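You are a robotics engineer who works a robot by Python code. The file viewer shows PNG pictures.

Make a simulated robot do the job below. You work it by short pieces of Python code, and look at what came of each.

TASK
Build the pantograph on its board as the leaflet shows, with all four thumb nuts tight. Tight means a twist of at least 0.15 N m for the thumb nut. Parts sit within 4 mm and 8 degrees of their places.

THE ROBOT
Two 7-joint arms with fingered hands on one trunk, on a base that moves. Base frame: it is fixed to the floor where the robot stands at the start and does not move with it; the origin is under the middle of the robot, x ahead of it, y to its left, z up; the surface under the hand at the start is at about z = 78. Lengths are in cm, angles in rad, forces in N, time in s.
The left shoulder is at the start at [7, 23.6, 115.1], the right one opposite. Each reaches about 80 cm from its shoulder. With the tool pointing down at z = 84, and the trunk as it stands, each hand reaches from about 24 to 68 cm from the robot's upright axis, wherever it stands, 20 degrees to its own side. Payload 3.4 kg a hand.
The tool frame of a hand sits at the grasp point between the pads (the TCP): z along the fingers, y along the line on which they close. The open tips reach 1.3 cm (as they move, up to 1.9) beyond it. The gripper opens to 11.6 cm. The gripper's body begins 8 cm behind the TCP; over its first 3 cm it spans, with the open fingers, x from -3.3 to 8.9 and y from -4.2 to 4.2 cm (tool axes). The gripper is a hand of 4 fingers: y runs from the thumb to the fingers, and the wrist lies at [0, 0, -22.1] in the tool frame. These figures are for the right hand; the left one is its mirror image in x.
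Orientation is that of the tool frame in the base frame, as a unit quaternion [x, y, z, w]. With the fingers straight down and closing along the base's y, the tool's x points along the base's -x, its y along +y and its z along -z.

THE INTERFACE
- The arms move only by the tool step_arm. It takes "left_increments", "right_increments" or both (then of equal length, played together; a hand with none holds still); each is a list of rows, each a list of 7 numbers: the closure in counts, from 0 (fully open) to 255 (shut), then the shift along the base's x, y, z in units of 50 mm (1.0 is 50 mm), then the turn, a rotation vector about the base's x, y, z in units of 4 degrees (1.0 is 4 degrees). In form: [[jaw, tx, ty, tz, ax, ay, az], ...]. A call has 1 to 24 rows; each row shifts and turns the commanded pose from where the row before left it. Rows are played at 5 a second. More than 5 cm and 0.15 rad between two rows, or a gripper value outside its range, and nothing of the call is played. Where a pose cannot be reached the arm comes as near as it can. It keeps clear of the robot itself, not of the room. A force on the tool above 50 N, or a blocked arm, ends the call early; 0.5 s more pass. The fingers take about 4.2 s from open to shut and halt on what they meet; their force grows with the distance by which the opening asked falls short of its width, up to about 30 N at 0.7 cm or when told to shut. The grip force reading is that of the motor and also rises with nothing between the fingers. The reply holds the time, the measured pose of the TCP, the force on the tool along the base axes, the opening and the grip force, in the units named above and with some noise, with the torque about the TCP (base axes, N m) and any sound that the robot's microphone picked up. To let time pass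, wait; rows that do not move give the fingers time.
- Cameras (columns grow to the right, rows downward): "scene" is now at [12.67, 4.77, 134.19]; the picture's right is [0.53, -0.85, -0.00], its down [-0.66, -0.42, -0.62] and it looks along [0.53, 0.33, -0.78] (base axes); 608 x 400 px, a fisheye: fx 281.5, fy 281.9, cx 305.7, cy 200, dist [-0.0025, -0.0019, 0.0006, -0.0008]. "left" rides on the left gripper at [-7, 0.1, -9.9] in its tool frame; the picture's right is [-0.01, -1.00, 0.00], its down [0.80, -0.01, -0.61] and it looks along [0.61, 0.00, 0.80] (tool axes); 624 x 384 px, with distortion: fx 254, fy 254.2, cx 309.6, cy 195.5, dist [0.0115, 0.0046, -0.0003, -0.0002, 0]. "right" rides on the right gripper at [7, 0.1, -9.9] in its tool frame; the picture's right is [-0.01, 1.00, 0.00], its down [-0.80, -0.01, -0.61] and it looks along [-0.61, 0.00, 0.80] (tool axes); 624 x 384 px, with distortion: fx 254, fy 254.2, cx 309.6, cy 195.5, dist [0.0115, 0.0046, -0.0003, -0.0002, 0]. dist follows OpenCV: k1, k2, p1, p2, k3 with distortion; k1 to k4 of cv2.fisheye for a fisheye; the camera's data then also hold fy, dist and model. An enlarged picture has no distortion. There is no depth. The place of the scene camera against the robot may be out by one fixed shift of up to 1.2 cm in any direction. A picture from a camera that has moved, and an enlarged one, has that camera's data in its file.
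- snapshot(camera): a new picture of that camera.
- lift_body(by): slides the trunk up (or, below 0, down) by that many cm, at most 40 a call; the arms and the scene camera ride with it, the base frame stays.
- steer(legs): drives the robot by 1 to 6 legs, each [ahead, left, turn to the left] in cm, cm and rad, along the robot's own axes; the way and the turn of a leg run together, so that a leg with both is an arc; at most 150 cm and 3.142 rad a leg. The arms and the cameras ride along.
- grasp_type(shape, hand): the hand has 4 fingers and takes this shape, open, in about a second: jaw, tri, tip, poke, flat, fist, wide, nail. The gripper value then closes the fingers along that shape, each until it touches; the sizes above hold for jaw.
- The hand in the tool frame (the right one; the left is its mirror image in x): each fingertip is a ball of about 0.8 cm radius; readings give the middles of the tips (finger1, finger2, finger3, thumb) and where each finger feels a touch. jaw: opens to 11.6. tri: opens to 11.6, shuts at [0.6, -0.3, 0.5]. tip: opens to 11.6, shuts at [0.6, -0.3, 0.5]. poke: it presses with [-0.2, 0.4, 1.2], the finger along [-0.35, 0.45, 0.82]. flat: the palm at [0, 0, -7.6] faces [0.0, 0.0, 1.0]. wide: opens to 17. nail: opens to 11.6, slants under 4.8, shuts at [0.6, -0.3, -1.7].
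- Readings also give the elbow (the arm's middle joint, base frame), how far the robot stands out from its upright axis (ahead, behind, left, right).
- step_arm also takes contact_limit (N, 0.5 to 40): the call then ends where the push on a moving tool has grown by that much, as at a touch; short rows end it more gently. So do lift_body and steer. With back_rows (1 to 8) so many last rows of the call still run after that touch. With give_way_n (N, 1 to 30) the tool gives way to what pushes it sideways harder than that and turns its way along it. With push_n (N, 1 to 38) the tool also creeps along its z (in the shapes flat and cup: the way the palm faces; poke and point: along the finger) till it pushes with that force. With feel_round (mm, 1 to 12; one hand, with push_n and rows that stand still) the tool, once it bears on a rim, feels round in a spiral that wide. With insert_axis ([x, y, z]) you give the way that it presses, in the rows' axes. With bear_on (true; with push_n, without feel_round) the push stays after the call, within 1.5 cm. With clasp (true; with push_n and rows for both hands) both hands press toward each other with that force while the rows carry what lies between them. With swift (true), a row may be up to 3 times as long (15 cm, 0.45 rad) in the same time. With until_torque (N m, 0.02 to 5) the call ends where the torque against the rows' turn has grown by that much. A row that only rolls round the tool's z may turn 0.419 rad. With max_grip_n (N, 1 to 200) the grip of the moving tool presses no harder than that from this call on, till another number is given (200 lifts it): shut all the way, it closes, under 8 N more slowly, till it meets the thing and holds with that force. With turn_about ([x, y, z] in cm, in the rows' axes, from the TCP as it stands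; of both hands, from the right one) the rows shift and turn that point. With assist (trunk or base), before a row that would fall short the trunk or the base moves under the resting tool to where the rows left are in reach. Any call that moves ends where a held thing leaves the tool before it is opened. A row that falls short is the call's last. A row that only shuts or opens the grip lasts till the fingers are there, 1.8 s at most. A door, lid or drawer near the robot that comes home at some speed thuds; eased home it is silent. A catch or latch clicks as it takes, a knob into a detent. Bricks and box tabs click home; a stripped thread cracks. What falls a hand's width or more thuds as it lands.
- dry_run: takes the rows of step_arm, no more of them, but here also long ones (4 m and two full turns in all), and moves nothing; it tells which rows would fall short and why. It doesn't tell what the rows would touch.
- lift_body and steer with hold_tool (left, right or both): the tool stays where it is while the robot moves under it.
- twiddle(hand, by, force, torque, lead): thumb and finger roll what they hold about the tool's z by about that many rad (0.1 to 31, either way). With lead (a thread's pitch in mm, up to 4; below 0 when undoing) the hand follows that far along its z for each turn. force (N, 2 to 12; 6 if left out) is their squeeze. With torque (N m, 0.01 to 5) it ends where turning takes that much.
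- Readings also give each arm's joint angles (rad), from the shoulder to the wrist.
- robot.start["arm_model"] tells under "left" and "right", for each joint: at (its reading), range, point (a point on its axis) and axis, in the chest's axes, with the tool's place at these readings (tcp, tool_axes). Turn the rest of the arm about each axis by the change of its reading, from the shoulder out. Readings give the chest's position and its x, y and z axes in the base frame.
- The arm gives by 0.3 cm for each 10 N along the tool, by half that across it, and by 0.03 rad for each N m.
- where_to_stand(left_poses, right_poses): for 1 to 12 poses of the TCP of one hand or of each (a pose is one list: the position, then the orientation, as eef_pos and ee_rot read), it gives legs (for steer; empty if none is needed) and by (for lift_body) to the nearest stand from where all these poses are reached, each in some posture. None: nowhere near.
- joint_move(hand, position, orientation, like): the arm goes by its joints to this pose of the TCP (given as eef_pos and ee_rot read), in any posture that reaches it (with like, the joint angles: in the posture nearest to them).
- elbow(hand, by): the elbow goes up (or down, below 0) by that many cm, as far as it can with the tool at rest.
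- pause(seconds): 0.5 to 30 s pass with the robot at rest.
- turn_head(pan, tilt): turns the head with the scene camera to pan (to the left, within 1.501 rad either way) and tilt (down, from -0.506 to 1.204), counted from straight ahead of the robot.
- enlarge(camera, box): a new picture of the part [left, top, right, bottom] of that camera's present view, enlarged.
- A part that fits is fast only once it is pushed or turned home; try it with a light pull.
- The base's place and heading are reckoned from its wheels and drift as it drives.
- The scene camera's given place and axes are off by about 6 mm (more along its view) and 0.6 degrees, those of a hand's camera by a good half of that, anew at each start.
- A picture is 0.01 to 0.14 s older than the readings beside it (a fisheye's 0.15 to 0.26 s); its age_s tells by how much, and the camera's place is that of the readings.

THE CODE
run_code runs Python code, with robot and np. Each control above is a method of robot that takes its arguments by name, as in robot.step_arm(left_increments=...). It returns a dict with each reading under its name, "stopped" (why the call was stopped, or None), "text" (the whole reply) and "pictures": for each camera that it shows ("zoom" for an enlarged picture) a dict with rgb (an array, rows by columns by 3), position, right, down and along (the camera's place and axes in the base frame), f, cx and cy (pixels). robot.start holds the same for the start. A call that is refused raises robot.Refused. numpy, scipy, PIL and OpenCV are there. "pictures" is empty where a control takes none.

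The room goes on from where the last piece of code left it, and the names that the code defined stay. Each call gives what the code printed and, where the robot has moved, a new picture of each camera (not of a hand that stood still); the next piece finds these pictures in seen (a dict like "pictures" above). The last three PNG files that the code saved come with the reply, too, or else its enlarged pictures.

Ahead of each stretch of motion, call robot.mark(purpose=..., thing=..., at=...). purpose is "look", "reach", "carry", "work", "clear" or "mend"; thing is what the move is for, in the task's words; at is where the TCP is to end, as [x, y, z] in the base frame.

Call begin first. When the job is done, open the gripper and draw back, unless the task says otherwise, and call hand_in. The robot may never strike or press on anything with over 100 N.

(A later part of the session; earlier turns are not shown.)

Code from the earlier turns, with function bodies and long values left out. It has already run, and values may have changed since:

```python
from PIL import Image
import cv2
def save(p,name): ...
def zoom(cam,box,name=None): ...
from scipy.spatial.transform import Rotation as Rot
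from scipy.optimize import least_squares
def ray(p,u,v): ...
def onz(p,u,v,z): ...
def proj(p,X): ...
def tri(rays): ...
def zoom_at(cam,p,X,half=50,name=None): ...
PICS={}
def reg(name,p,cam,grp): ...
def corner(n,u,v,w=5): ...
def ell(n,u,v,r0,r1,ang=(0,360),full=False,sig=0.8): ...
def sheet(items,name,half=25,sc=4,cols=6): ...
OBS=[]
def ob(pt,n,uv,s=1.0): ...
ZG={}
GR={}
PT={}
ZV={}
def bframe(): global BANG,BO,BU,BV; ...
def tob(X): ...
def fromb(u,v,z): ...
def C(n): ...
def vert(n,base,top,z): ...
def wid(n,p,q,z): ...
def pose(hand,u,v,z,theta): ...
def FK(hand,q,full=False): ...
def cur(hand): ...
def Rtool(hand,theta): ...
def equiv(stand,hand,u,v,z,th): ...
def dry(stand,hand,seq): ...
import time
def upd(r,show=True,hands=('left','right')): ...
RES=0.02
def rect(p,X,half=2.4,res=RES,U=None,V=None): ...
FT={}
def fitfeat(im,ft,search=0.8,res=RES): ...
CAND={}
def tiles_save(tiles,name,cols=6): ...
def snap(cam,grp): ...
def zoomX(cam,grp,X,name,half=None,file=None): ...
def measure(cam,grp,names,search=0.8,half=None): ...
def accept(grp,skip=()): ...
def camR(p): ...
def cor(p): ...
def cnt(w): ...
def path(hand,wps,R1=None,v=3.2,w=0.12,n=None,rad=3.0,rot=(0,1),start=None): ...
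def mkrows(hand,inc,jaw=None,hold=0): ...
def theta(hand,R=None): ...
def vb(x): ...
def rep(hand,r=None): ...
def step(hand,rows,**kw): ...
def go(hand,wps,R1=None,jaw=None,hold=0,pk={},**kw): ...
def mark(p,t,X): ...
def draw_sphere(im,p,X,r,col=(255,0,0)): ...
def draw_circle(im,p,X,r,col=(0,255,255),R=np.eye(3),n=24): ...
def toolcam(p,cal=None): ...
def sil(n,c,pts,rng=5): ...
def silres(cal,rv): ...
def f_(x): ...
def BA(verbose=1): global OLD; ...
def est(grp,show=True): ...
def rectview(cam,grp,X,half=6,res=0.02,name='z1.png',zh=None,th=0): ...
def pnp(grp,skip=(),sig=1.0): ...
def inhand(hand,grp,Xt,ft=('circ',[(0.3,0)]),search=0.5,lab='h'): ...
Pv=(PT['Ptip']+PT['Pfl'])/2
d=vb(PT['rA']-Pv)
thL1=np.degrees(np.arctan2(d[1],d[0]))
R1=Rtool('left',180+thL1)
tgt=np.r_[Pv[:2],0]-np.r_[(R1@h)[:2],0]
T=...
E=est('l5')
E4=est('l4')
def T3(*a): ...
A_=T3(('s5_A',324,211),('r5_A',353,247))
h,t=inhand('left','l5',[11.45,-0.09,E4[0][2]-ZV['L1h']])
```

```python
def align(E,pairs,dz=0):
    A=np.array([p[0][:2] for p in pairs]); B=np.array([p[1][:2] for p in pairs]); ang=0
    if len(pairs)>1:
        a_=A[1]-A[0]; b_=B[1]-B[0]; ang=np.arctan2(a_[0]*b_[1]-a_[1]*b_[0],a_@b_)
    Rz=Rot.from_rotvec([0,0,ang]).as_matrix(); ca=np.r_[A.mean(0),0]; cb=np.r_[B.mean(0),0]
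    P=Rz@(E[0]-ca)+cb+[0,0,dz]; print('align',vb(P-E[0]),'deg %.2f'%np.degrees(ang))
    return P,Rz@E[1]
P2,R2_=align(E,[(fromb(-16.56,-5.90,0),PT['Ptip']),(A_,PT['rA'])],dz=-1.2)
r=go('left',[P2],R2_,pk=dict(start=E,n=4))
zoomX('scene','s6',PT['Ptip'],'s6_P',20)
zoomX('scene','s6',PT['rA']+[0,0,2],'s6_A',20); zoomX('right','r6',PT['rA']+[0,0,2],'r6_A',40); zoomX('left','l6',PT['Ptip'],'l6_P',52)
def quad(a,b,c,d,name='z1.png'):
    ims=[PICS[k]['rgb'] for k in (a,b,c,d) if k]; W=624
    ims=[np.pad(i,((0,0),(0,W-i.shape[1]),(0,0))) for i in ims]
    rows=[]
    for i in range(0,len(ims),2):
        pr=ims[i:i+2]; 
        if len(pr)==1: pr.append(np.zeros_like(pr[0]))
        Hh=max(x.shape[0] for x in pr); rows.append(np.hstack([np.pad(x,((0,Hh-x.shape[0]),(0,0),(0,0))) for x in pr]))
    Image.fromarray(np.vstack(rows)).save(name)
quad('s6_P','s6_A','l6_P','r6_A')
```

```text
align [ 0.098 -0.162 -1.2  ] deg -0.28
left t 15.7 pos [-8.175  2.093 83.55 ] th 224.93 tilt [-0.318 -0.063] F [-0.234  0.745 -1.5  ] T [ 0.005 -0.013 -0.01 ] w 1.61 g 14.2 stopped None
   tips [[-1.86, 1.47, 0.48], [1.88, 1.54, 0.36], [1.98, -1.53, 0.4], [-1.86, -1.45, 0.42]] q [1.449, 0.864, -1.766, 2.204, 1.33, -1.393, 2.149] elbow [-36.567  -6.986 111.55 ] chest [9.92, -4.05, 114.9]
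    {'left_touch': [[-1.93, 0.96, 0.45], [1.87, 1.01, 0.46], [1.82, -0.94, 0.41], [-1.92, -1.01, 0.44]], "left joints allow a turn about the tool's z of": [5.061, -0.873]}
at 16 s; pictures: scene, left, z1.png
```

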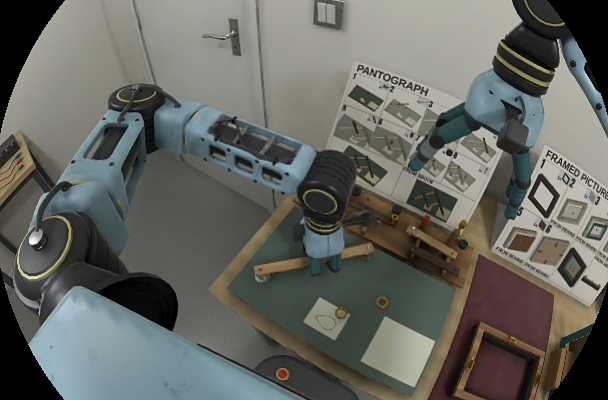

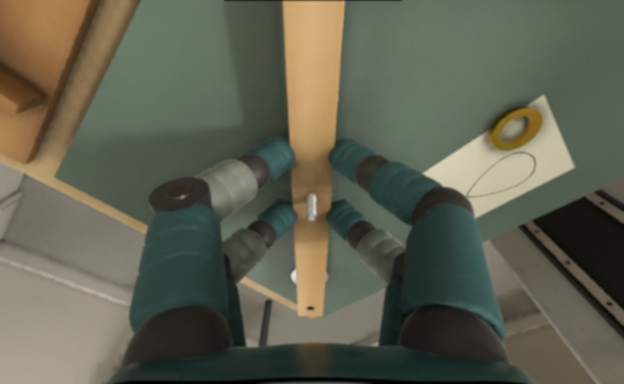

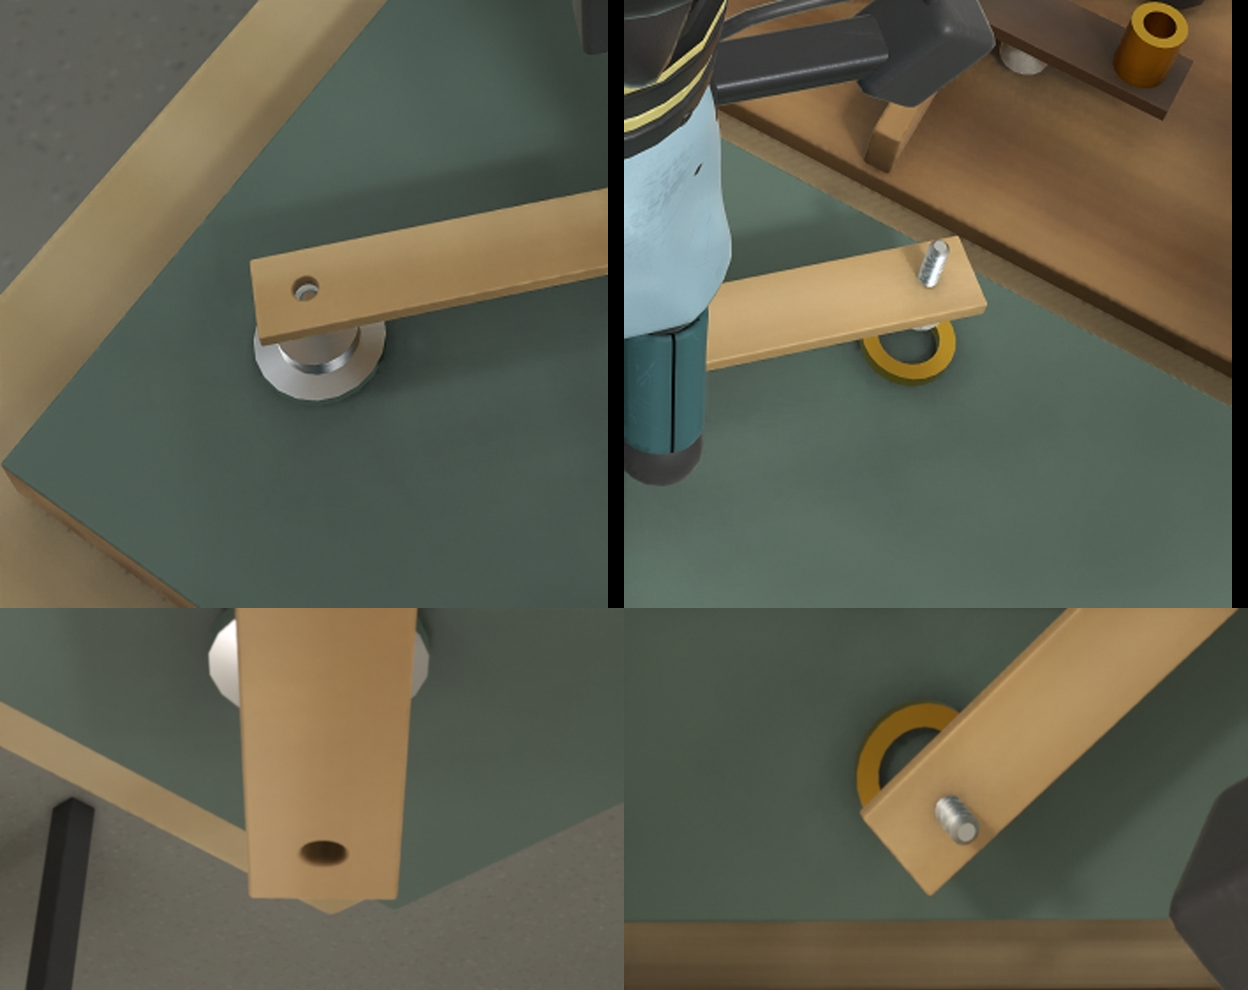

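```python
def mv(hand,d,n=4,jaw=None,hold=0,rot=0,**kw):
    D=d[0]*BU+d[1]*BV+np.array([0,0,d[2]])
    return step(hand,mkrows(hand,np.tile(np.r_[D/5,0,0,rot/4]/n,(n,1)),jaw,hold),**kw)
r=mv('left',(0,0,-2.0),10,contact_limit=3)
zoomX('scene','s7',PT['Ptip'],'s7_P',20)
zoomX('scene','s7',PT['rA']+[0,0,2],'s7_A',20); zoomX('right','r7',PT['rA']+[0,0,2],'r7_A',40); zoomX('left','l7',PT['Ptip'],'l7_P',52)
quad('s7_P','s7_A','l7_P','r7_A')
```

```text
left t 18.4 pos [-8.308  2.137 81.78 ] th 224.93 tilt [0.127 0.191] F [ 0.925 -0.38   0.1  ] T [-0.007  0.035 -0.01 ] w 1.61 g 13.7 stopped stopped in row 10 (left hand): the force on the tool changed by as much as was asked; the commanded pose now lies on the row's line, as far along as the tool got
   tips [[-1.86, 1.47, 0.48], [1.88, 1.54, 0.36], [1.98, -1.53, 0.4], [-1.86, -1.45, 0.42]] q [1.412, 0.862, -1.784, 2.187, 1.285, -1.361, 2.145] elbow [-36.48   -7.011 111.18 ] chest [9.93, -4.05, 114.89]
    {'left_touch': [[-2.02, 1.06, 0.4], [1.85, 1.0, 0.42], [1.95, -1.01, 0.44], [-1.88, -1.0, 0.35]], "left joints allow a turn about the tool's z of": [5.061, -0.873], 'stopped in row 10 (left hand)': "the force on the tool changed by as much as was asked; the commanded pose now lies on the row's line, as far along as the tool got"}
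at 18 s; pictures: scene, left, z1.png
```

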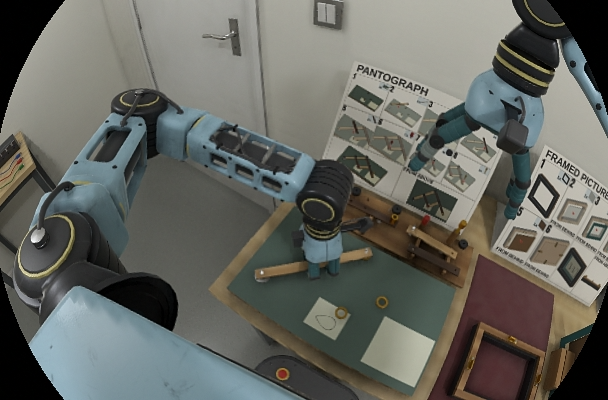

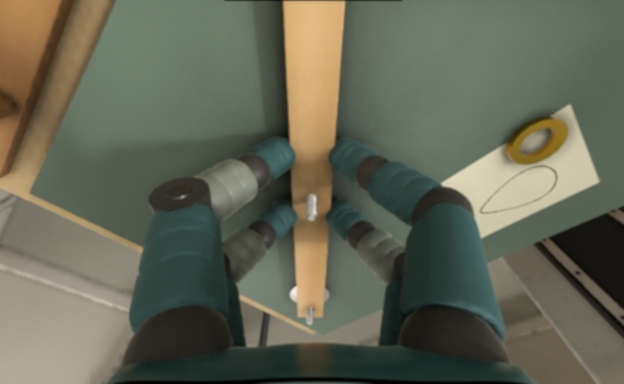

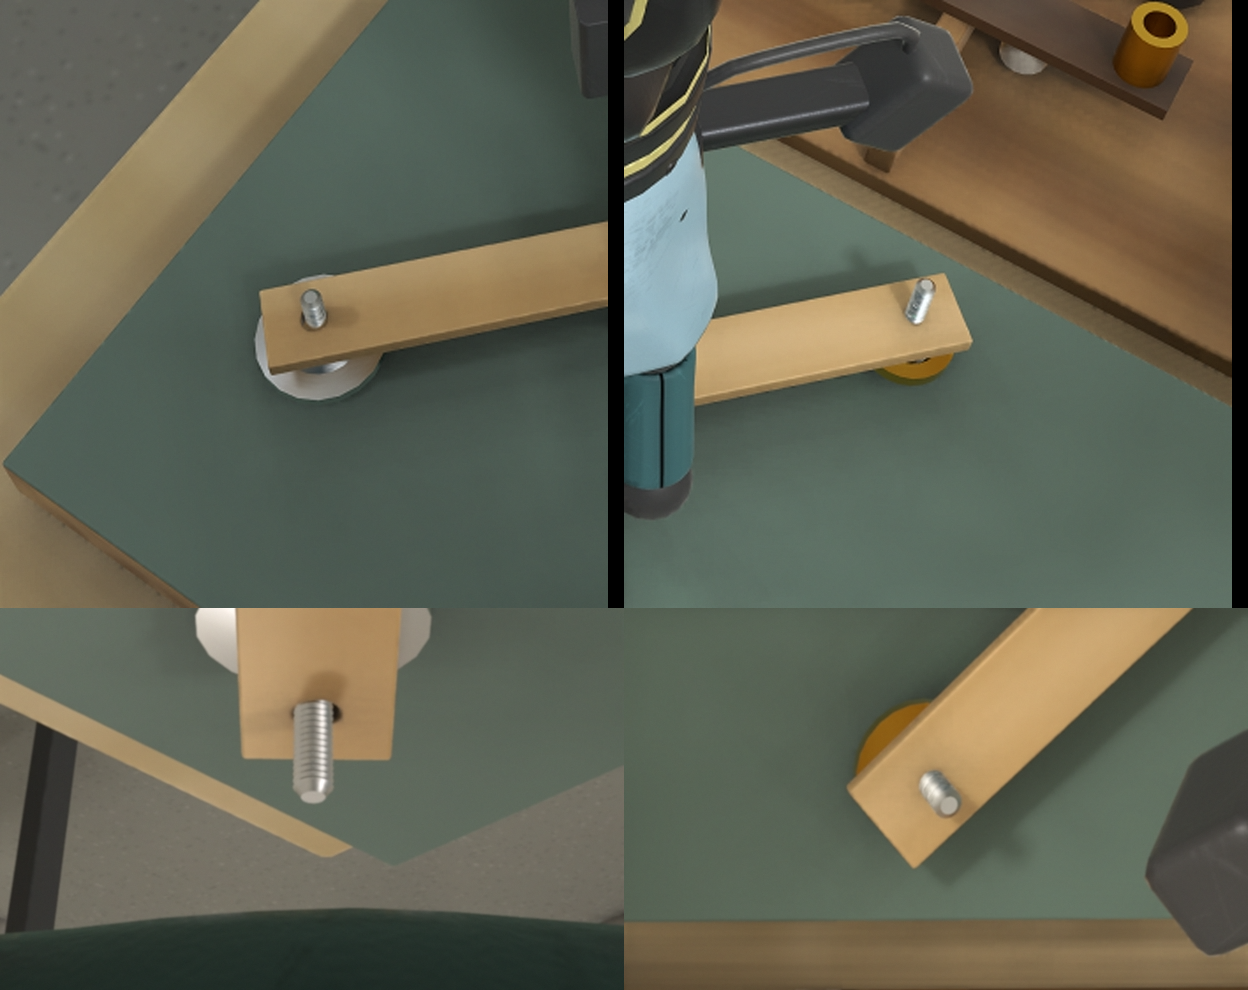

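```python
T=measure('scene','s7',['bFL','sFL','rB','bBL','pBL'],0.3)+measure('right','r7',['rB','bBR','S2hL','n2'],0.3)+measure('left','l7',['sBR','sFR','bBL'],0.25)
pnp('s7');pnp('r7');pnp('l7'); tiles_save(T,'s.png',6)
A_=T3(('s7_A',302,286),('r7_A',325,197)); T3(('s7_P',311,298),('l7_P',313,188)); T3(('s7_P',314,319),('l7_P',316.5,106)); E=est('l7')
T3(('s7_A',945-624,274),('r7_A',916-624,867-608));
```

```text
pnp s7 [-0.002  0.015 -0.015] [ 0.013 -0.005  0.008] {'bFL': 0.013, 'sFL': 0.007, 'rB': 0.001, 'bBL': 0.013, 'pBL': 0.008}
pnp r7 [-0.007 -0.007  0.085] [-0.014  0.009 -0.002] {'rB': 0.004, 'bBR': 0.016, 'S2hL': 0.011, 'n2': 0.002}
pnp l7 [-0.037  0.035  0.052] [-0.014 -0.015  0.016] {'sBR': 0.013, 'sFR': 0.006, 'bBL': 0.002}
  tri [-0.993  9.564 83.189] [0.027, 0.027]
  tri [-16.498  -5.995  82.712] [0.016, 0.016]
  tri [-16.505  -6.067  81.625] [0.017, 0.017]
est l7 [-8.399  2.135 81.848] th 224.97 tilt [0.08  0.167]
  tri [-0.825 11.02  81.734] [0.039, 0.039]
at 18 s; pictures: s.png
```

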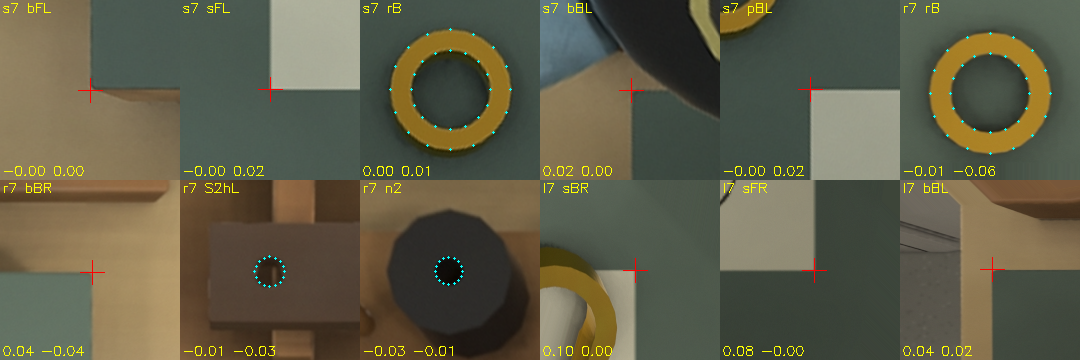

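```python
accept('s7');accept('r7');accept('l7')
def onplane(p,u,v,ax,val):
    o,d=ray(p,u,v); return o+d*(val-o[ax])/d[ax]
p=toolcam(PICS['l2'])
for nm,(u,v,rp) in dict(tip=(358,156,15.5),dip=(386,172,17),pip=(455,219,31),dipL=(239,171,17),disc=(168,215,33)).items():
    X=onplane(p,u,v,0,-1.9); print(nm,X,rp/254*((X-p['position'])@p['along']))
for k,X in dict(red=fromb(8,24.3,82),pen=fromb(16,24.4,84)).items():
    zoomX('scene','s7',X,'s7_'+k,25); zoomX('right','r7',X,'r7_'+k,45)
quad('s7_red','s7_pen','r7_red','r7_pen')
zoomX('scene','s7',cur('left')[0]+[0,0,3],'s7_hand',35,'z2.png');
```

```text
tip [-1.9   -2.098  0.188] 0.7113689835224191
dip [-1.9   -3.058 -1.173] 0.7081998313349144
pip [-1.9   -4.624 -4.027] 1.0156388100409723
dipL [-1.9    3.044 -1.196] 0.7044938710300868
disc [-1.9    4.747 -3.941] 1.0827265929736758
at 18 s; pictures: z1.png, z2.png
```

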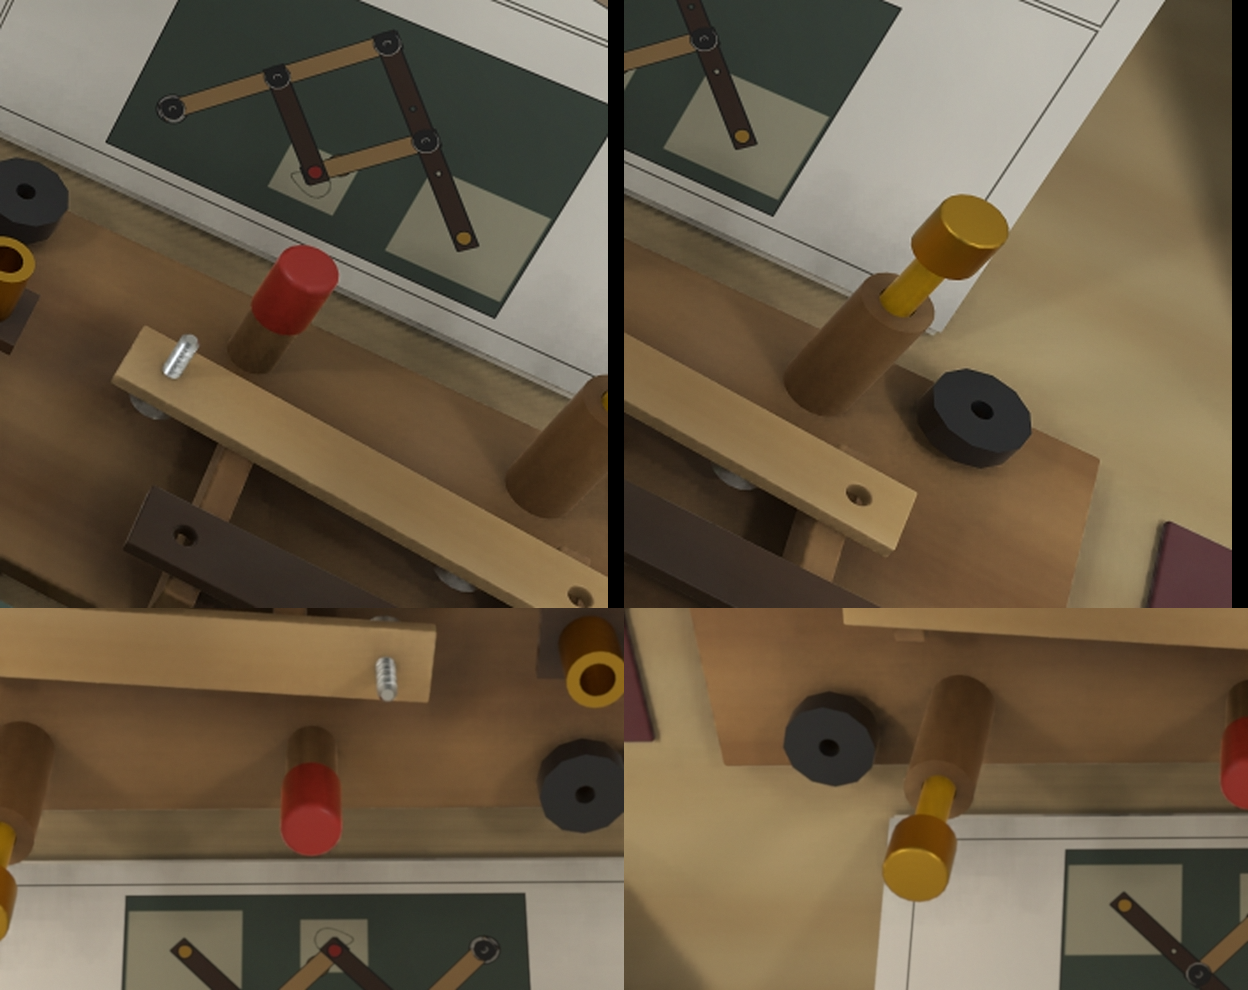

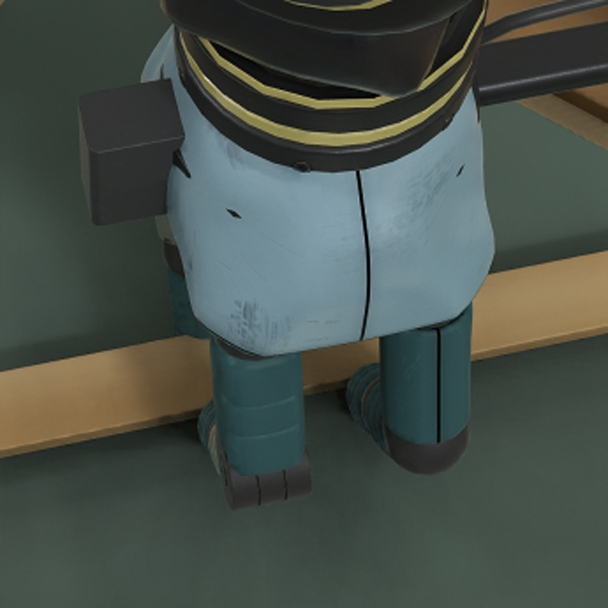

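```python
PT['red']=T3(('s7_red',308,269),('r7_red',311,221)); PT['pen']=T3(('s7_pen',347,220),('r7_pen',292,266)); PT['S1tip']=T3(('s7_red',190,342),('r7_red',387,86))
ob('red','s7_red',(308,269),2); ob('red','r7_red',(311,221),3); ob('pen','s7_pen',(347,220),2); ob('pen','r7_pen',(292,266),3); ob('S1tip','s7_red',(190,342),2); ob('S1tip','r7_red',(387,86),3)
T3(('s7_pen',901-624,304),('r7_pen',938-624,790-608))
BA()
def segd(a0,a1,b0,b1):
    t=np.linspace(0,1,40)[:,None]; A=a0+(a1-a0)*t; B=b0+(b1-b0)*t
    return np.linalg.norm(A[:,None]-B[None],axis=2).min()
s0=tob(PT['S1tip']); s1=tob(PT['S1h']); thS1=np.degrees(np.arctan2(*(s0-s1)[[1,0]])); print(s0,s1,thS1,tob(PT['red']),tob(PT['pen']))
def cyld(X,c,r,z0,z1):
    dr=np.maximum(np.linalg.norm(X[:,:2]-c[:2],axis=1)-r,0); dz=np.maximum(np.maximum(X[:,2]-z1,z0-X[:,2]),0); return np.hypot(dr,dz)
for ug in (10.6,11,11.3,11.6,11.9,12.2):
    vg=np.interp(ug,[s0[0],s1[0]],[s0[1],s1[1]]); P=fromb(ug,vg,81.5); R=Rtool('right',thS1); out=[]
    for k in ('red','pen'):
        m=9
        for sx in (-1,1):
            for sy in(-1,1):
                ch=np.array([[1.9*sx,2.1*sy,.5,.8],[1.9*sx,3.06*sy,-1.2,.85],[1.9*sx,4.7*sy,-4,1.1],[1.9*sx,3.2*sy,-8,1.1]])
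                Q=np.stack([np.interp(np.linspace(0,3,60),range(4),ch[:,i]) for i in range(4)],1)
                m=min(m,(cyld(P+Q[:,:3]@R.T,PT[k],0.85,79,PT[k][2])-Q[:,3]).min())
        out.append(round(m,2))
    print(ug,round(vg,2),out)
```

```text
tri [ 8.029 24.547 83.083] [0.015, 0.015]
  tri [15.994 24.468 87.234] [0.007, 0.007]
  tri [ 6.117 20.981 82.496] [0.031, 0.031]
  tri [16.117 24.57  83.29 ] [0.055, 0.055]
cost 34.0 464 193
scene [0.709 0.431 0.332] [-0.243  0.687 -0.747] +- [0.124 0.121 0.093] [0.104 0.128 0.122]
left [-0.08  -0.247 -0.512] [ 0.015  0.003 -0.104] +- [0.034 0.036 0.058] [0.105 0.103 0.113]
right [ 0.025 -0.275  0.087] [0.215 0.229 0.333] +- [0.048 0.052 0.063] [0.12  0.115 0.118]
{'L1h': (81.17, 0.08), 'L2': (81.19, 0.08), 'Pboss': (81.19, 0.12), 'Pfl': (80.38, 0.09), 'Ptip': (82.74, 0.09), 'S1h': (81.12, 0.16), 'S1tip': (82.51, 0.29), 'S2': (81.1, 0.11), 'board': (80.11, 0.08), 'holder': (83.13, 0.14), 'nut': (80.27, 0.1), 'pen': (87.26, 0.37), 'red': (83.1, 0.34), 'ring': (80.53, 0.08)}
  s7 [-0.004  0.009 -0.012] [ 0.008 -0.002  0.   ]
  r7 [-0.007 -0.001  0.053] [-0.01  -0.002 -0.003]
  l7 [-0.032  0.031  0.04 ] [-0.014 -0.008  0.011]
[ 6.126 20.978 82.511] [17.097 20.044 81.123] 175.1331171259345 [ 8.033 24.547 83.099] [15.987 24.46  87.262]
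10.6 20.6 [np.float64(-0.67), np.float64(1.19)]
11 20.56 [np.float64(-0.29), np.float64(0.79)]
11.3 20.54 [np.float64(-0.01), np.float64(0.49)]
11.6 20.51 [np.float64(0.28), np.float64(0.19)]
11.9 20.49 [np.float64(0.58), np.float64(-0.11)]
12.2 20.46 [np.float64(0.87), np.float64(-0.42)]
at 18 s; pictures: none, as the robot has not moved
```

```python
E=est('l7')
mark('clear','long light bar',E[0]+[0,0,4])
rows=mkrows('left',[],cnt(2.6),hold=1)+mkrows('left',path('left',[E[0]+[0,0,4]],start=E,n=3))
step('left',rows)
mark('reach','short light bar',fromb(11.55,20.5,81.5))
L=path('left',[cur('left')[0]+[0,0,3]+4*BV,fromb(-7.3,20.2,89)],Rtool('left',180),n=19)
R_=path('right',[fromb(11.55,20.5,98),fromb(11.55,20.5,90)],Rtool('right',thS1),n=19,rad=6)
r=upd(robot.step_arm(left_increments=mkrows('left',L),right_increments=mkrows('right',R_,cnt(2.6))),False); rep('left',r); rep('right')
T=measure('right','r8',['S2hL','n3','holder','L2h3','n2'],0.4)+measure('left','l8',['L2h0','L2h1','L2h2','L2h3','n2','bFL','bBL'],0.3)
tiles_save(T,'s.png',6)
zoomX('right','r8',PT['red'],'r8_red',80); zoomX('right','r8',PT['pen'],'r8_pen',80); zoomX('right','r8',PT['S1tip'],'r8_st',52); zoomX('right','r8',PT['rA']+[0,0,2],'r8_A',52)
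quad('r8_red','r8_pen','r8_st','r8_A')
```

```text
est l7 [-8.401  2.141 81.855] th 224.95 tilt [0.081 0.165]
left t 20.4 pos [-8.385  2.198 85.68 ] th 224.90 tilt [0.127 0.191] F [0.19  0.462 0.9  ] T [-0.015  0.017  0.01 ] w 2.59 g 0.1 stopped None
   tips [[-1.88, 2.12, 0.51], [1.85, 2.13, 0.54], [1.94, -2.08, 0.48], [-1.88, -2.09, 0.38]] q [1.473, 0.89, -1.714, 2.239, 1.381, -1.435, 2.145] elbow [-37.047  -7.352 112.65 ] chest [9.92, -4.05, 114.9]
    {"left joints allow a turn about the tool's z of": [5.061, -0.873]}
left t 25.3 pos [-7.279 20.202 89.08 ] th 179.80 tilt [-0.254 -0.032] F [ 0.756 -0.527  0.4  ] T [-0.004 -0.009  0.03 ] w 2.59 g 0.0 stopped None
   tips [[-1.88, 2.12, 0.51], [1.85, 2.13, 0.54], [1.94, -2.08, 0.48], [-1.88, -2.09, 0.38]] q [1.541, 0.524, -1.635, 1.415, 1.553, -1.491, 0.885] elbow [-28.516  -1.391 114.23 ] chest [10.14, -3.93, 115.03]
    {"left joints allow a turn about the tool's z of": [3.84, -2.094], "right joints allow a turn about the tool's z of": [5.061, -0.873]}
right t 25.3 pos [11.712 20.366 90.04 ] th 175.45 tilt [-0.135 -0.218] F [-0.147  0.169 -0.1  ] T [ 0.013  0.005 -0.02 ] w 2.54 g 0.0 stopped None
   tips [[1.89, 2.06, 0.52], [-1.9, 2.12, 0.5], [-1.94, -2.09, 0.57], [1.92, -2.02, 0.5]] q [1.525, 0.318, -1.587, 1.286, 1.538, -1.529, -2.084] elbow [ 35.277   0.664 113.8  ] chest [10.14, -3.93, 115.03]
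at 25 s; pictures: scene, right, left, s.png, z1.png
```

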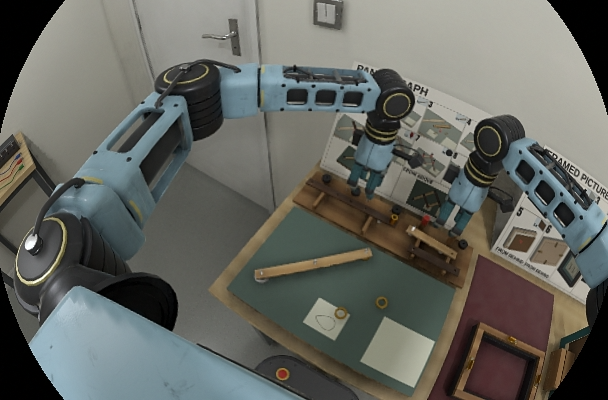

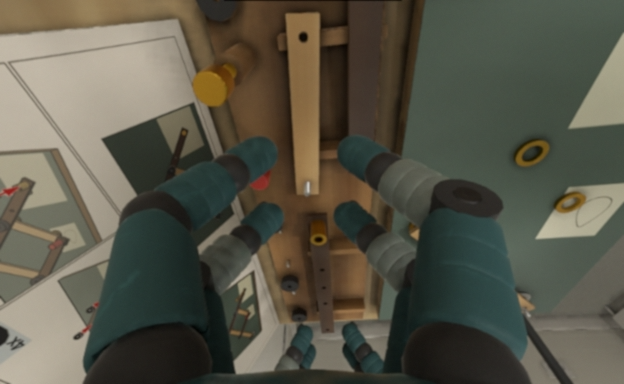

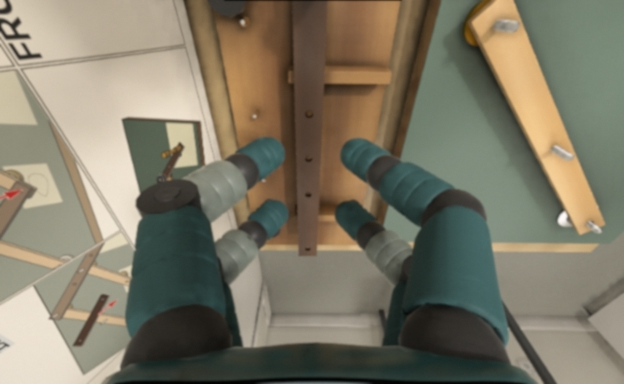

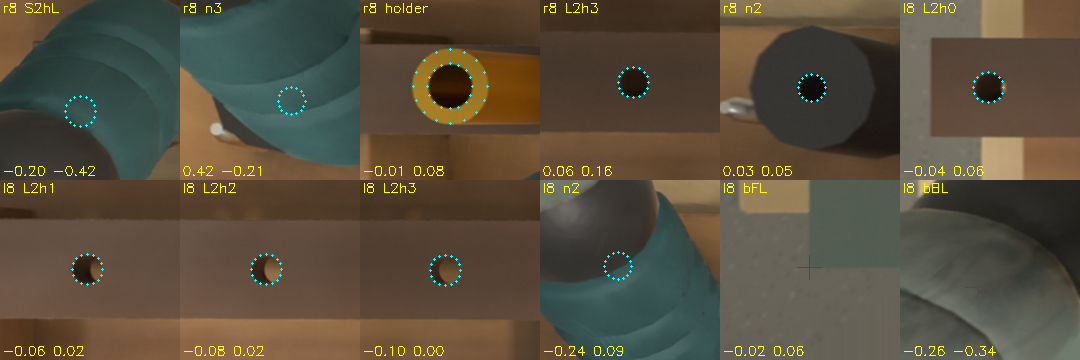

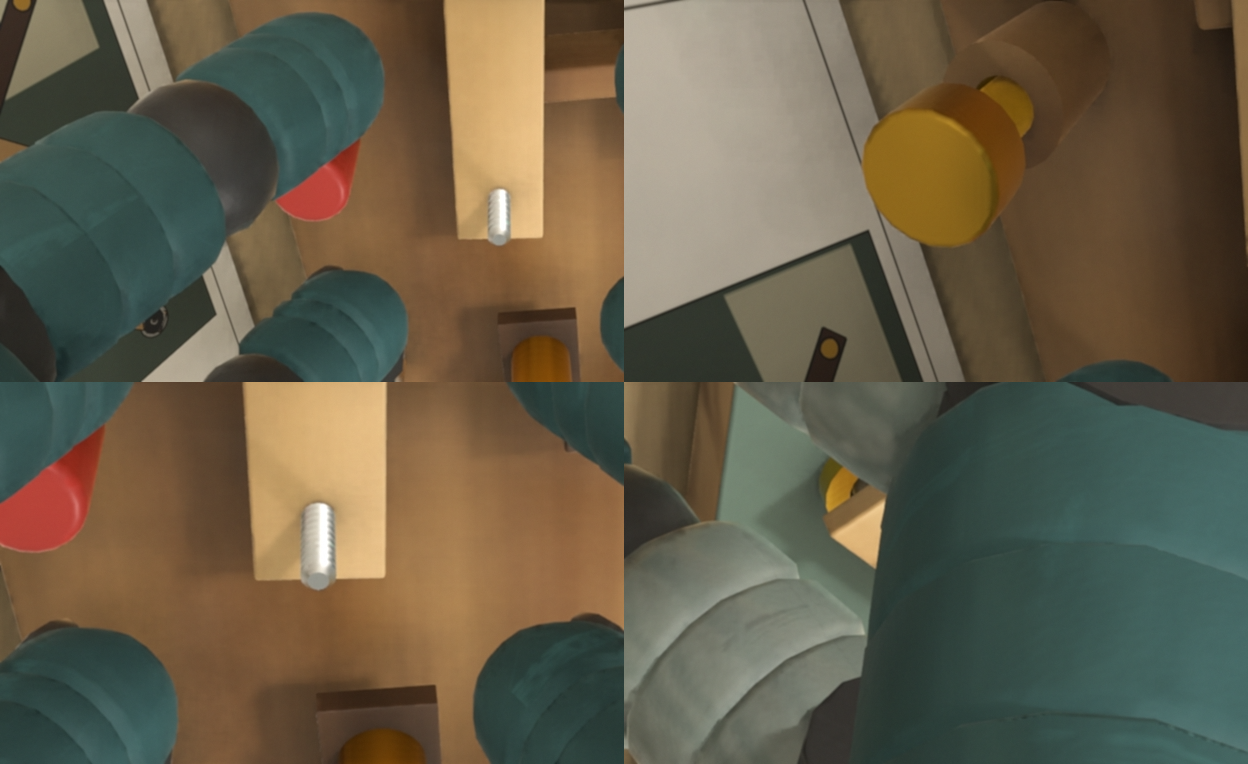

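```python
accept('r8',['S2hL','n3']); accept('l8',['n2','bBL'])
ob('pen','r8_pen',(306,177),3); ob('S1tip','r8_st',(318,198),3)
sil('r8_red',(1.9,-2.1,.5),[(384,75),(370,35),(325,13)]); sil('r8_st',(-1.9,-2.1,.5),[(179,325),(160,275),(110,247)]); sil('r8_st',(-1.9,2.1,.5),[(474,325),(492,272),(540,243)])
PT['Atip']=fromb(-0.95,9.57,83.1); PT['Mtip']=fromb(-8.72,1.78,83.0)
for k in ('Atip','Mtip','Ptip','Btip'): FT[k]=('circ',[(0.15,0)])
T=measure('right','r8',['S1h','rB','pBL','sFR','sFL','sBL'],0.3)+measure('scene','s8',['bFL','sFL','rB','bBL','pBL','pBR','S1h','L2h3'],0.25)
tiles_save(T,'s.png',7)
it=[]
for cam,g in (('left','l8'),('scene','s8')):
    for k in ('Atip','Mtip','Ptip'):
        n=g+'_'+k; zoomX(cam,g,PT[k],n,52 if cam!='scene' else 25); u,v=np.round(proj(C(n),PT[k])); it.append(('%s %d %d'%(n,u,v),n,u,v))
sheet(it,'z1.png',half=50,sc=4,cols=3)
```

```text
at 25 s; pictures: s.png, z1.png
```

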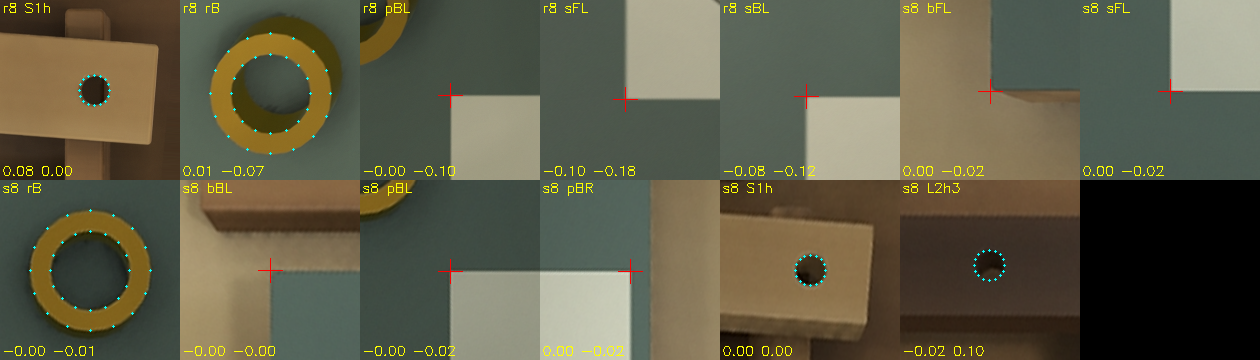

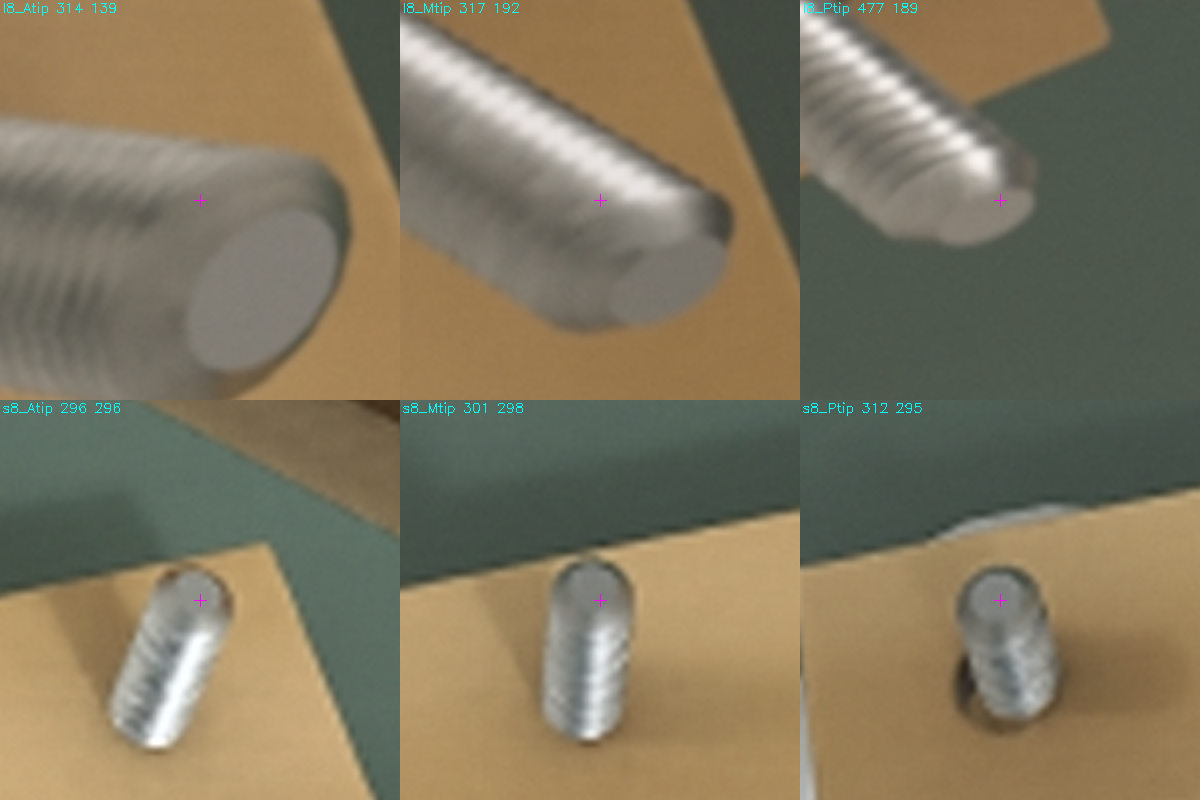

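```python
for k,n,uv,s in [('Atip','l8_Atip',(329.5,161.75),2),('Mtip','l8_Mtip',(334,212),2),('Ptip','l8_Ptip',(473.25,193.25),2),('Atip','s8_Atip',(295,294.75),1),('Mtip','s8_Mtip',(299.25,295),1),('Ptip','s8_Ptip',(310.75,294.5),1)]: ob(k,n,uv,s)
def retire(k,keepgrps=()):
    j=1
    while k+'~%d'%j in PT: j+=1
    k2=k+'~%d'%j; PT[k2]=PT[k].copy(); ZG[k2]=ZG.get(k,k); ZG.setdefault(k,k)
    for i,o in enumerate(OBS):
        if o[0]==k and PICS[o[1]]['grp'] not in keepgrps: OBS[i]=(k2,)+o[1:]
for k in 'L2h0 L2h1 L2h2 L2h3 holder'.split(): retire(k,('r8','l8','s8','l4'))
for k in ('L1h','S1h','S2hL','S2hR'): ZG[k]='L2'
t0=time.time(); BA(); print(time.time()-t0); E=est('r8')
for k in 'Ptip Mtip Atip rA rB rC S1h S1tip red pen L2h0 L2h0~1 L2h3 L2h3~1'.split(): print(k,tob(PT[k]))
```

```text
cost 37.9 523 224
scene [0.698 0.426 0.329] [-0.265  0.678 -0.779] +- [0.116 0.113 0.088] [0.098 0.12  0.104]
left [-0.096 -0.258 -0.508] [-0.018  0.039 -0.118] +- [0.031 0.035 0.057] [0.102 0.093 0.101]
right [ 0.008 -0.262  0.094] [0.261 0.275 0.303] +- [0.038 0.039 0.058] [0.098 0.104 0.105]
{'Atip': (83.25, 0.09), 'L2': (81.16, 0.07), 'Mtip': (83.25, 0.08), 'Pboss': (81.18, 0.11), 'Pfl': (80.37, 0.08), 'Ptip': (82.74, 0.07), 'S1tip': (82.71, 0.09), 'board': (80.1, 0.07), 'holder': (83.12, 0.14), 'nut': (80.27, 0.08), 'pen': (87.13, 0.14), 'red': (83.12, 0.32), 'ring': (80.52, 0.08)}
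  r8 [0.032 0.047 0.019] [ 0.005  0.047 -0.032]
  l8 [-0.066 -0.05  -0.105] [ 0.006  0.012 -0.007]
  s8 [0.001 0.002 0.024] [ 0.005 -0.009 -0.023]
0.2907600402832031
est r8 [11.738 20.323 90.091] th 175.35 tilt [-0.165 -0.253]
Ptip [-16.525  -6.015  82.745]
Mtip [-8.764  1.72  83.25 ]
Atip [-0.99   9.51  83.248]
rA [-0.932  9.579 80.521]
rB [ 6.859  1.783 80.521]
rC [ 0.82  -4.213 80.521]
S1h [17.084 20.01  81.164]
S1tip [ 6.106 20.857 82.705]
red [ 8.033 24.519 83.121]
pen [16.038 24.529 87.133]
L2h0 [-21.028  20.387  81.164]
L2h0~1 [-21.019  20.233  81.164]
L2h3 [-6.338 20.308 81.164]
L2h3~1 [-6.324 20.224 81.164]
at 25 s; pictures: none, as the robot has not moved
```

```python
s0=tob(PT['S1tip']); s1=tob(PT['S1h']); thS1=np.degrees(np.arctan2(*(s0-s1)[[1,0]])); ug=11.6; vg=np.interp(ug,[s0[0],s1[0]],[s0[1],s1[1]])+0.1; print(thS1,vg)
r=go('right',[fromb(ug,vg,83.0)],Rtool('right',thS1),pk=dict(start=E,n=8),contact_limit=3)
T=measure('right','r9',['S1h','rB','holder','L2h3','n2','sBL'],0.3); tiles_save(T,'s.png',7)
zoomX('scene','s9',fromb(12,22,83),'s9_h',32,'z1.png');
```

```text
175.58850788006333 20.532805773892196
right t 28.9 pos [11.66  20.492 83.02 ] th 175.42 tilt [ 0.158 -0.038] F [-0.5    0.098 -0.5  ] T [0.034 0.029 0.01 ] w 2.54 g 0.1 stopped None
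   tips [[1.89, 2.06, 0.52], [-1.9, 2.12, 0.5], [-1.94, -2.09, 0.57], [1.92, -2.02, 0.5]] q [1.403, 0.283, -1.63, 1.216, 1.45, -1.415, -2.107] elbow [ 34.182   0.294 110.63 ] chest [10.14, -3.93, 115.03]
    {"right joints allow a turn about the tool's z of": [5.061, -0.873]}
at 29 s; pictures: scene, right, s.png, z1.png
```

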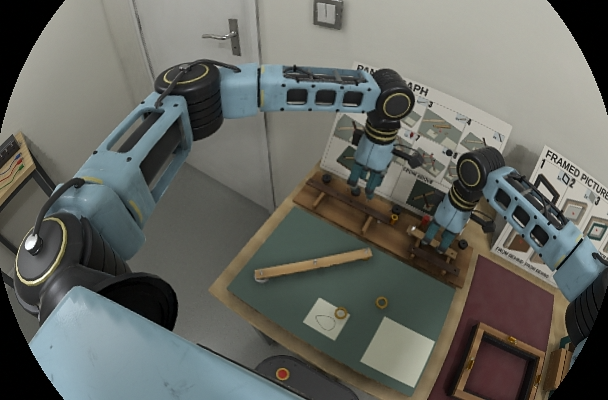

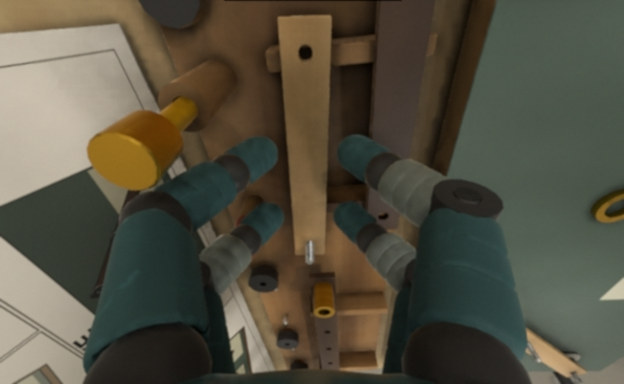

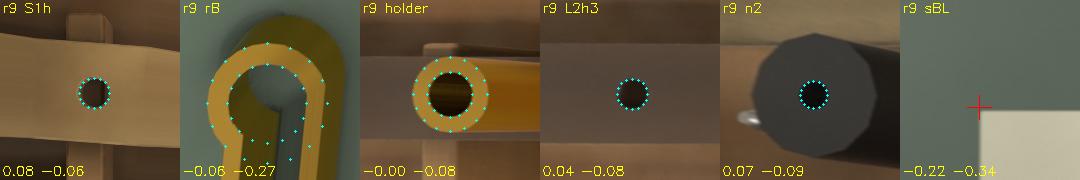

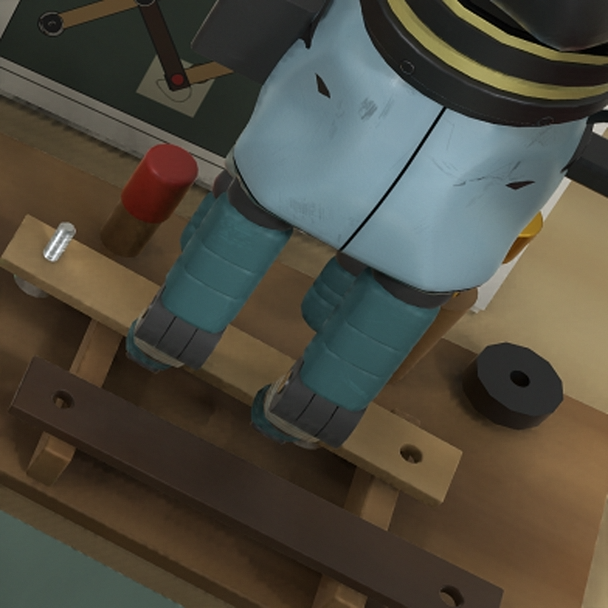

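```python
accept('r9',['rB','sBL']); BA(0); E=est('r9')
s0=tob(PT['S1tip']); s1=tob(PT['S1h']); vg=np.interp(ug,[s0[0],s1[0]],[s0[1],s1[1]])+0.08
r=go('right',[fromb(ug,vg,ZV['L2']+0.33)],None,pk=dict(start=E,n=4),contact_limit=4)
if r['stopped'] is None:
    r=step('right',mkrows('right',[],255,hold=2),max_grip_n=14)
T=measure('right','r10',['holder','L2h3','n2','n3'],0.3); pnp('r10'); E=est('r10')
hS,t=inhand('right','r10',E[1].T@(PT['S1h']-E[0])); T.append(t); tiles_save(T,'s.png')
zoomX('right','r10',PT['S1tip'],'r10_st',52,'z1.png');
```

```text
est r9 [11.568 20.461 83.009] th 175.44 tilt [ 0.054 -0.064]
right t 30.2 pos [11.6   20.659 81.41 ] th 175.46 tilt [ 0.158 -0.038] F [-0.114 -0.277 -0.3  ] T [-0.018  0.008  0.02 ] w 2.54 g 0.1 stopped None
   tips [[1.89, 2.06, 0.52], [-1.9, 2.12, 0.5], [-1.94, -2.09, 0.57], [1.92, -2.02, 0.5]] q [1.379, 0.271, -1.637, 1.187, 1.436, -1.391, -2.119] elbow [ 34.11    0.413 109.61 ] chest [10.14, -3.93, 115.03]
    {"right joints allow a turn about the tool's z of": [5.236, -0.873]}
right t 31.3 pos [11.616 20.674 81.39 ] th 175.46 tilt [ 0.158 -0.038] F [0.375 0.386 0.6  ] T [0.022 0.002 0.04 ] w 1.68 g 14.0 stopped None
   tips [[1.9, 1.57, 0.4], [-1.89, 1.61, 0.38], [-1.87, -1.47, 0.41], [1.95, -1.43, 0.44]] q [1.379, 0.271, -1.637, 1.189, 1.435, -1.391, -2.119] elbow [ 34.11    0.413 109.61 ] chest [10.14, -3.93, 115.03]
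    {'left_mean force': [-0.33, -0.05, 0.15], 'right_mean force': [0.12, 0.07, 0.1], 'right_touch': [[1.92, 1.16, 0.35], [-1.94, 0.98, 0.37], [-1.95, -0.99, 0.35], [1.9, -0.93, 0.35]], "right joints allow a turn about the tool's z of": [5.236, -0.873]}
pnp r10 [-0.042  0.072 -0.052] [-0.059 -0.022  0.016] {'holder': 0.009, 'L2h3': 0.014, 'n2': 0.009, 'n3': 0.003}
est r10 [11.648 20.591 81.556] th 175.42 tilt [0.162 0.032]
inhand r10_inh [5.49  0.123 0.405]
at 31 s; pictures: scene, right, s.png, z1.png
```

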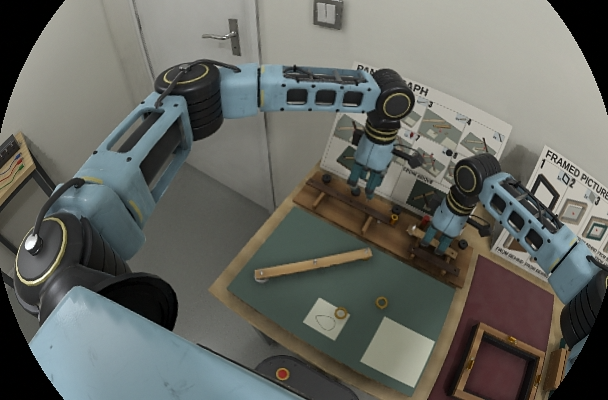

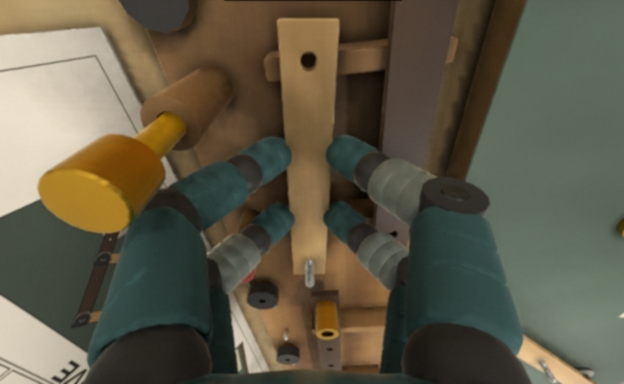

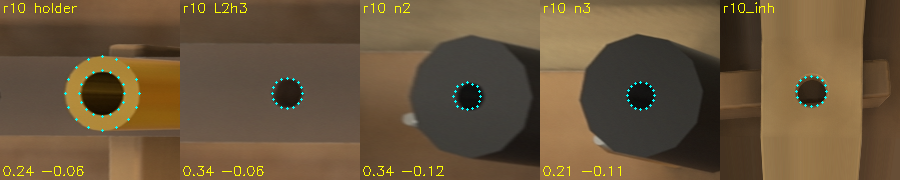

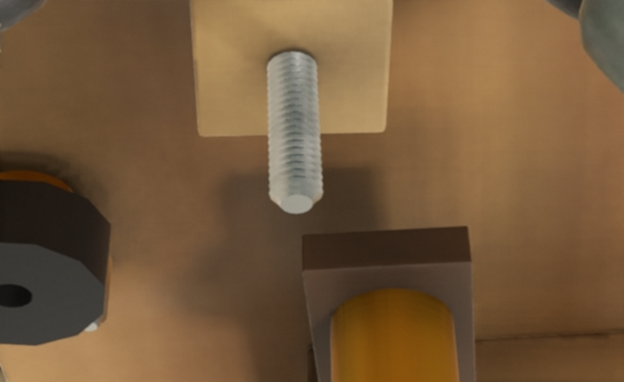

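```python
accept('r10')
sT=onplane(toolcam(PICS['r10_st']),297,203,2,hS[2]-1.6); print(sT,np.linalg.norm((sT-hS)[:2]))
dBC=(PT['rC']-PT['rB']); dBC/=np.linalg.norm(dBC); Tt=PT['rB']+dBC*11.02; print('T',tob(Tt),np.linalg.norm((Tt-PT['Mtip'])[:2]))
P2,R2_=align(E,[(E[0]+E[1]@sT,PT['rB']),(E[0]+E[1]@hS,Tt)]); R2_=Rtool('right',theta('right',R2_)); P2[2]=82.9
mark('carry','short light bar',np.r_[P2[:2],81.9])
inc=path('right',[E[0]+[0,0,5],np.r_[P2[:2],86.3],P2],R2_,start=E,n=24,rad=2.0,rot=(0.2,0.95))
print(np.abs(inc).max(0)*[5,5,5,.07,.07,.07])
inc=path('right',[E[0]+[0,0,5],np.r_[P2[:2],86.3],P2],R2_,start=E,n=30,rad=2.0,rot=(0.2,0.95))
print(np.abs(inc).max(0)*[5,5,5,.07,.07,.07])
def merge(inc,n=24):
    inc=[r for r in inc]
    cost=lambda r:max(np.linalg.norm(r[:3])*5/3.0,np.linalg.norm(r[3:])*0.0698/0.148)
    while len(inc)>n:
        i=int(np.argmin([cost(inc[j]+inc[j+1]) for j in range(len(inc)-1)])); inc[i]=inc[i]+inc[i+1]; del inc[i+1]
    return np.array(inc)
inc=merge(inc); print(np.c_[np.linalg.norm(inc[:,:3],axis=1)*5,inc[:,5]*.0698].T)
rows=mkrows('right',inc); print(robot.dry_run(right_increments=rows)['text'])
```

```text
[-5.721  0.046 -1.195] 11.210848709338425
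T [-0.966 -5.979 80.527] 10.963960585143104
align [ -8.725 -22.831   0.   ] deg -130.25
[1.694 0.043 1.37  0.    0.    0.164]
[1.358 0.034 1.083 0.    0.    0.132]
[[ 1.575  0.886  1.081  1.245  1.335  1.359  1.359  1.359  1.359  1.359  1.359  1.359  1.359  1.359  1.359  1.359  1.359  1.359  1.359  1.359  1.27   1.054
   0.88   1.575]
 [-0.    -0.    -0.    -0.    -0.    -0.122 -0.131 -0.131 -0.131 -0.131 -0.131 -0.131 -0.131 -0.131 -0.131 -0.131 -0.131 -0.131 -0.131 -0.131 -0.124 -0.105
  -0.086 -0.001]]
every row is in reach
right fingertips at the last pose, as now bent (base frame): [[36.1, 12.9, 82.5], [39.6, 11.4, 82.5], [38.4, 8.5, 82.5], [34.9, 10.1, 82.5]]
at 31 s; pictures: scene
```

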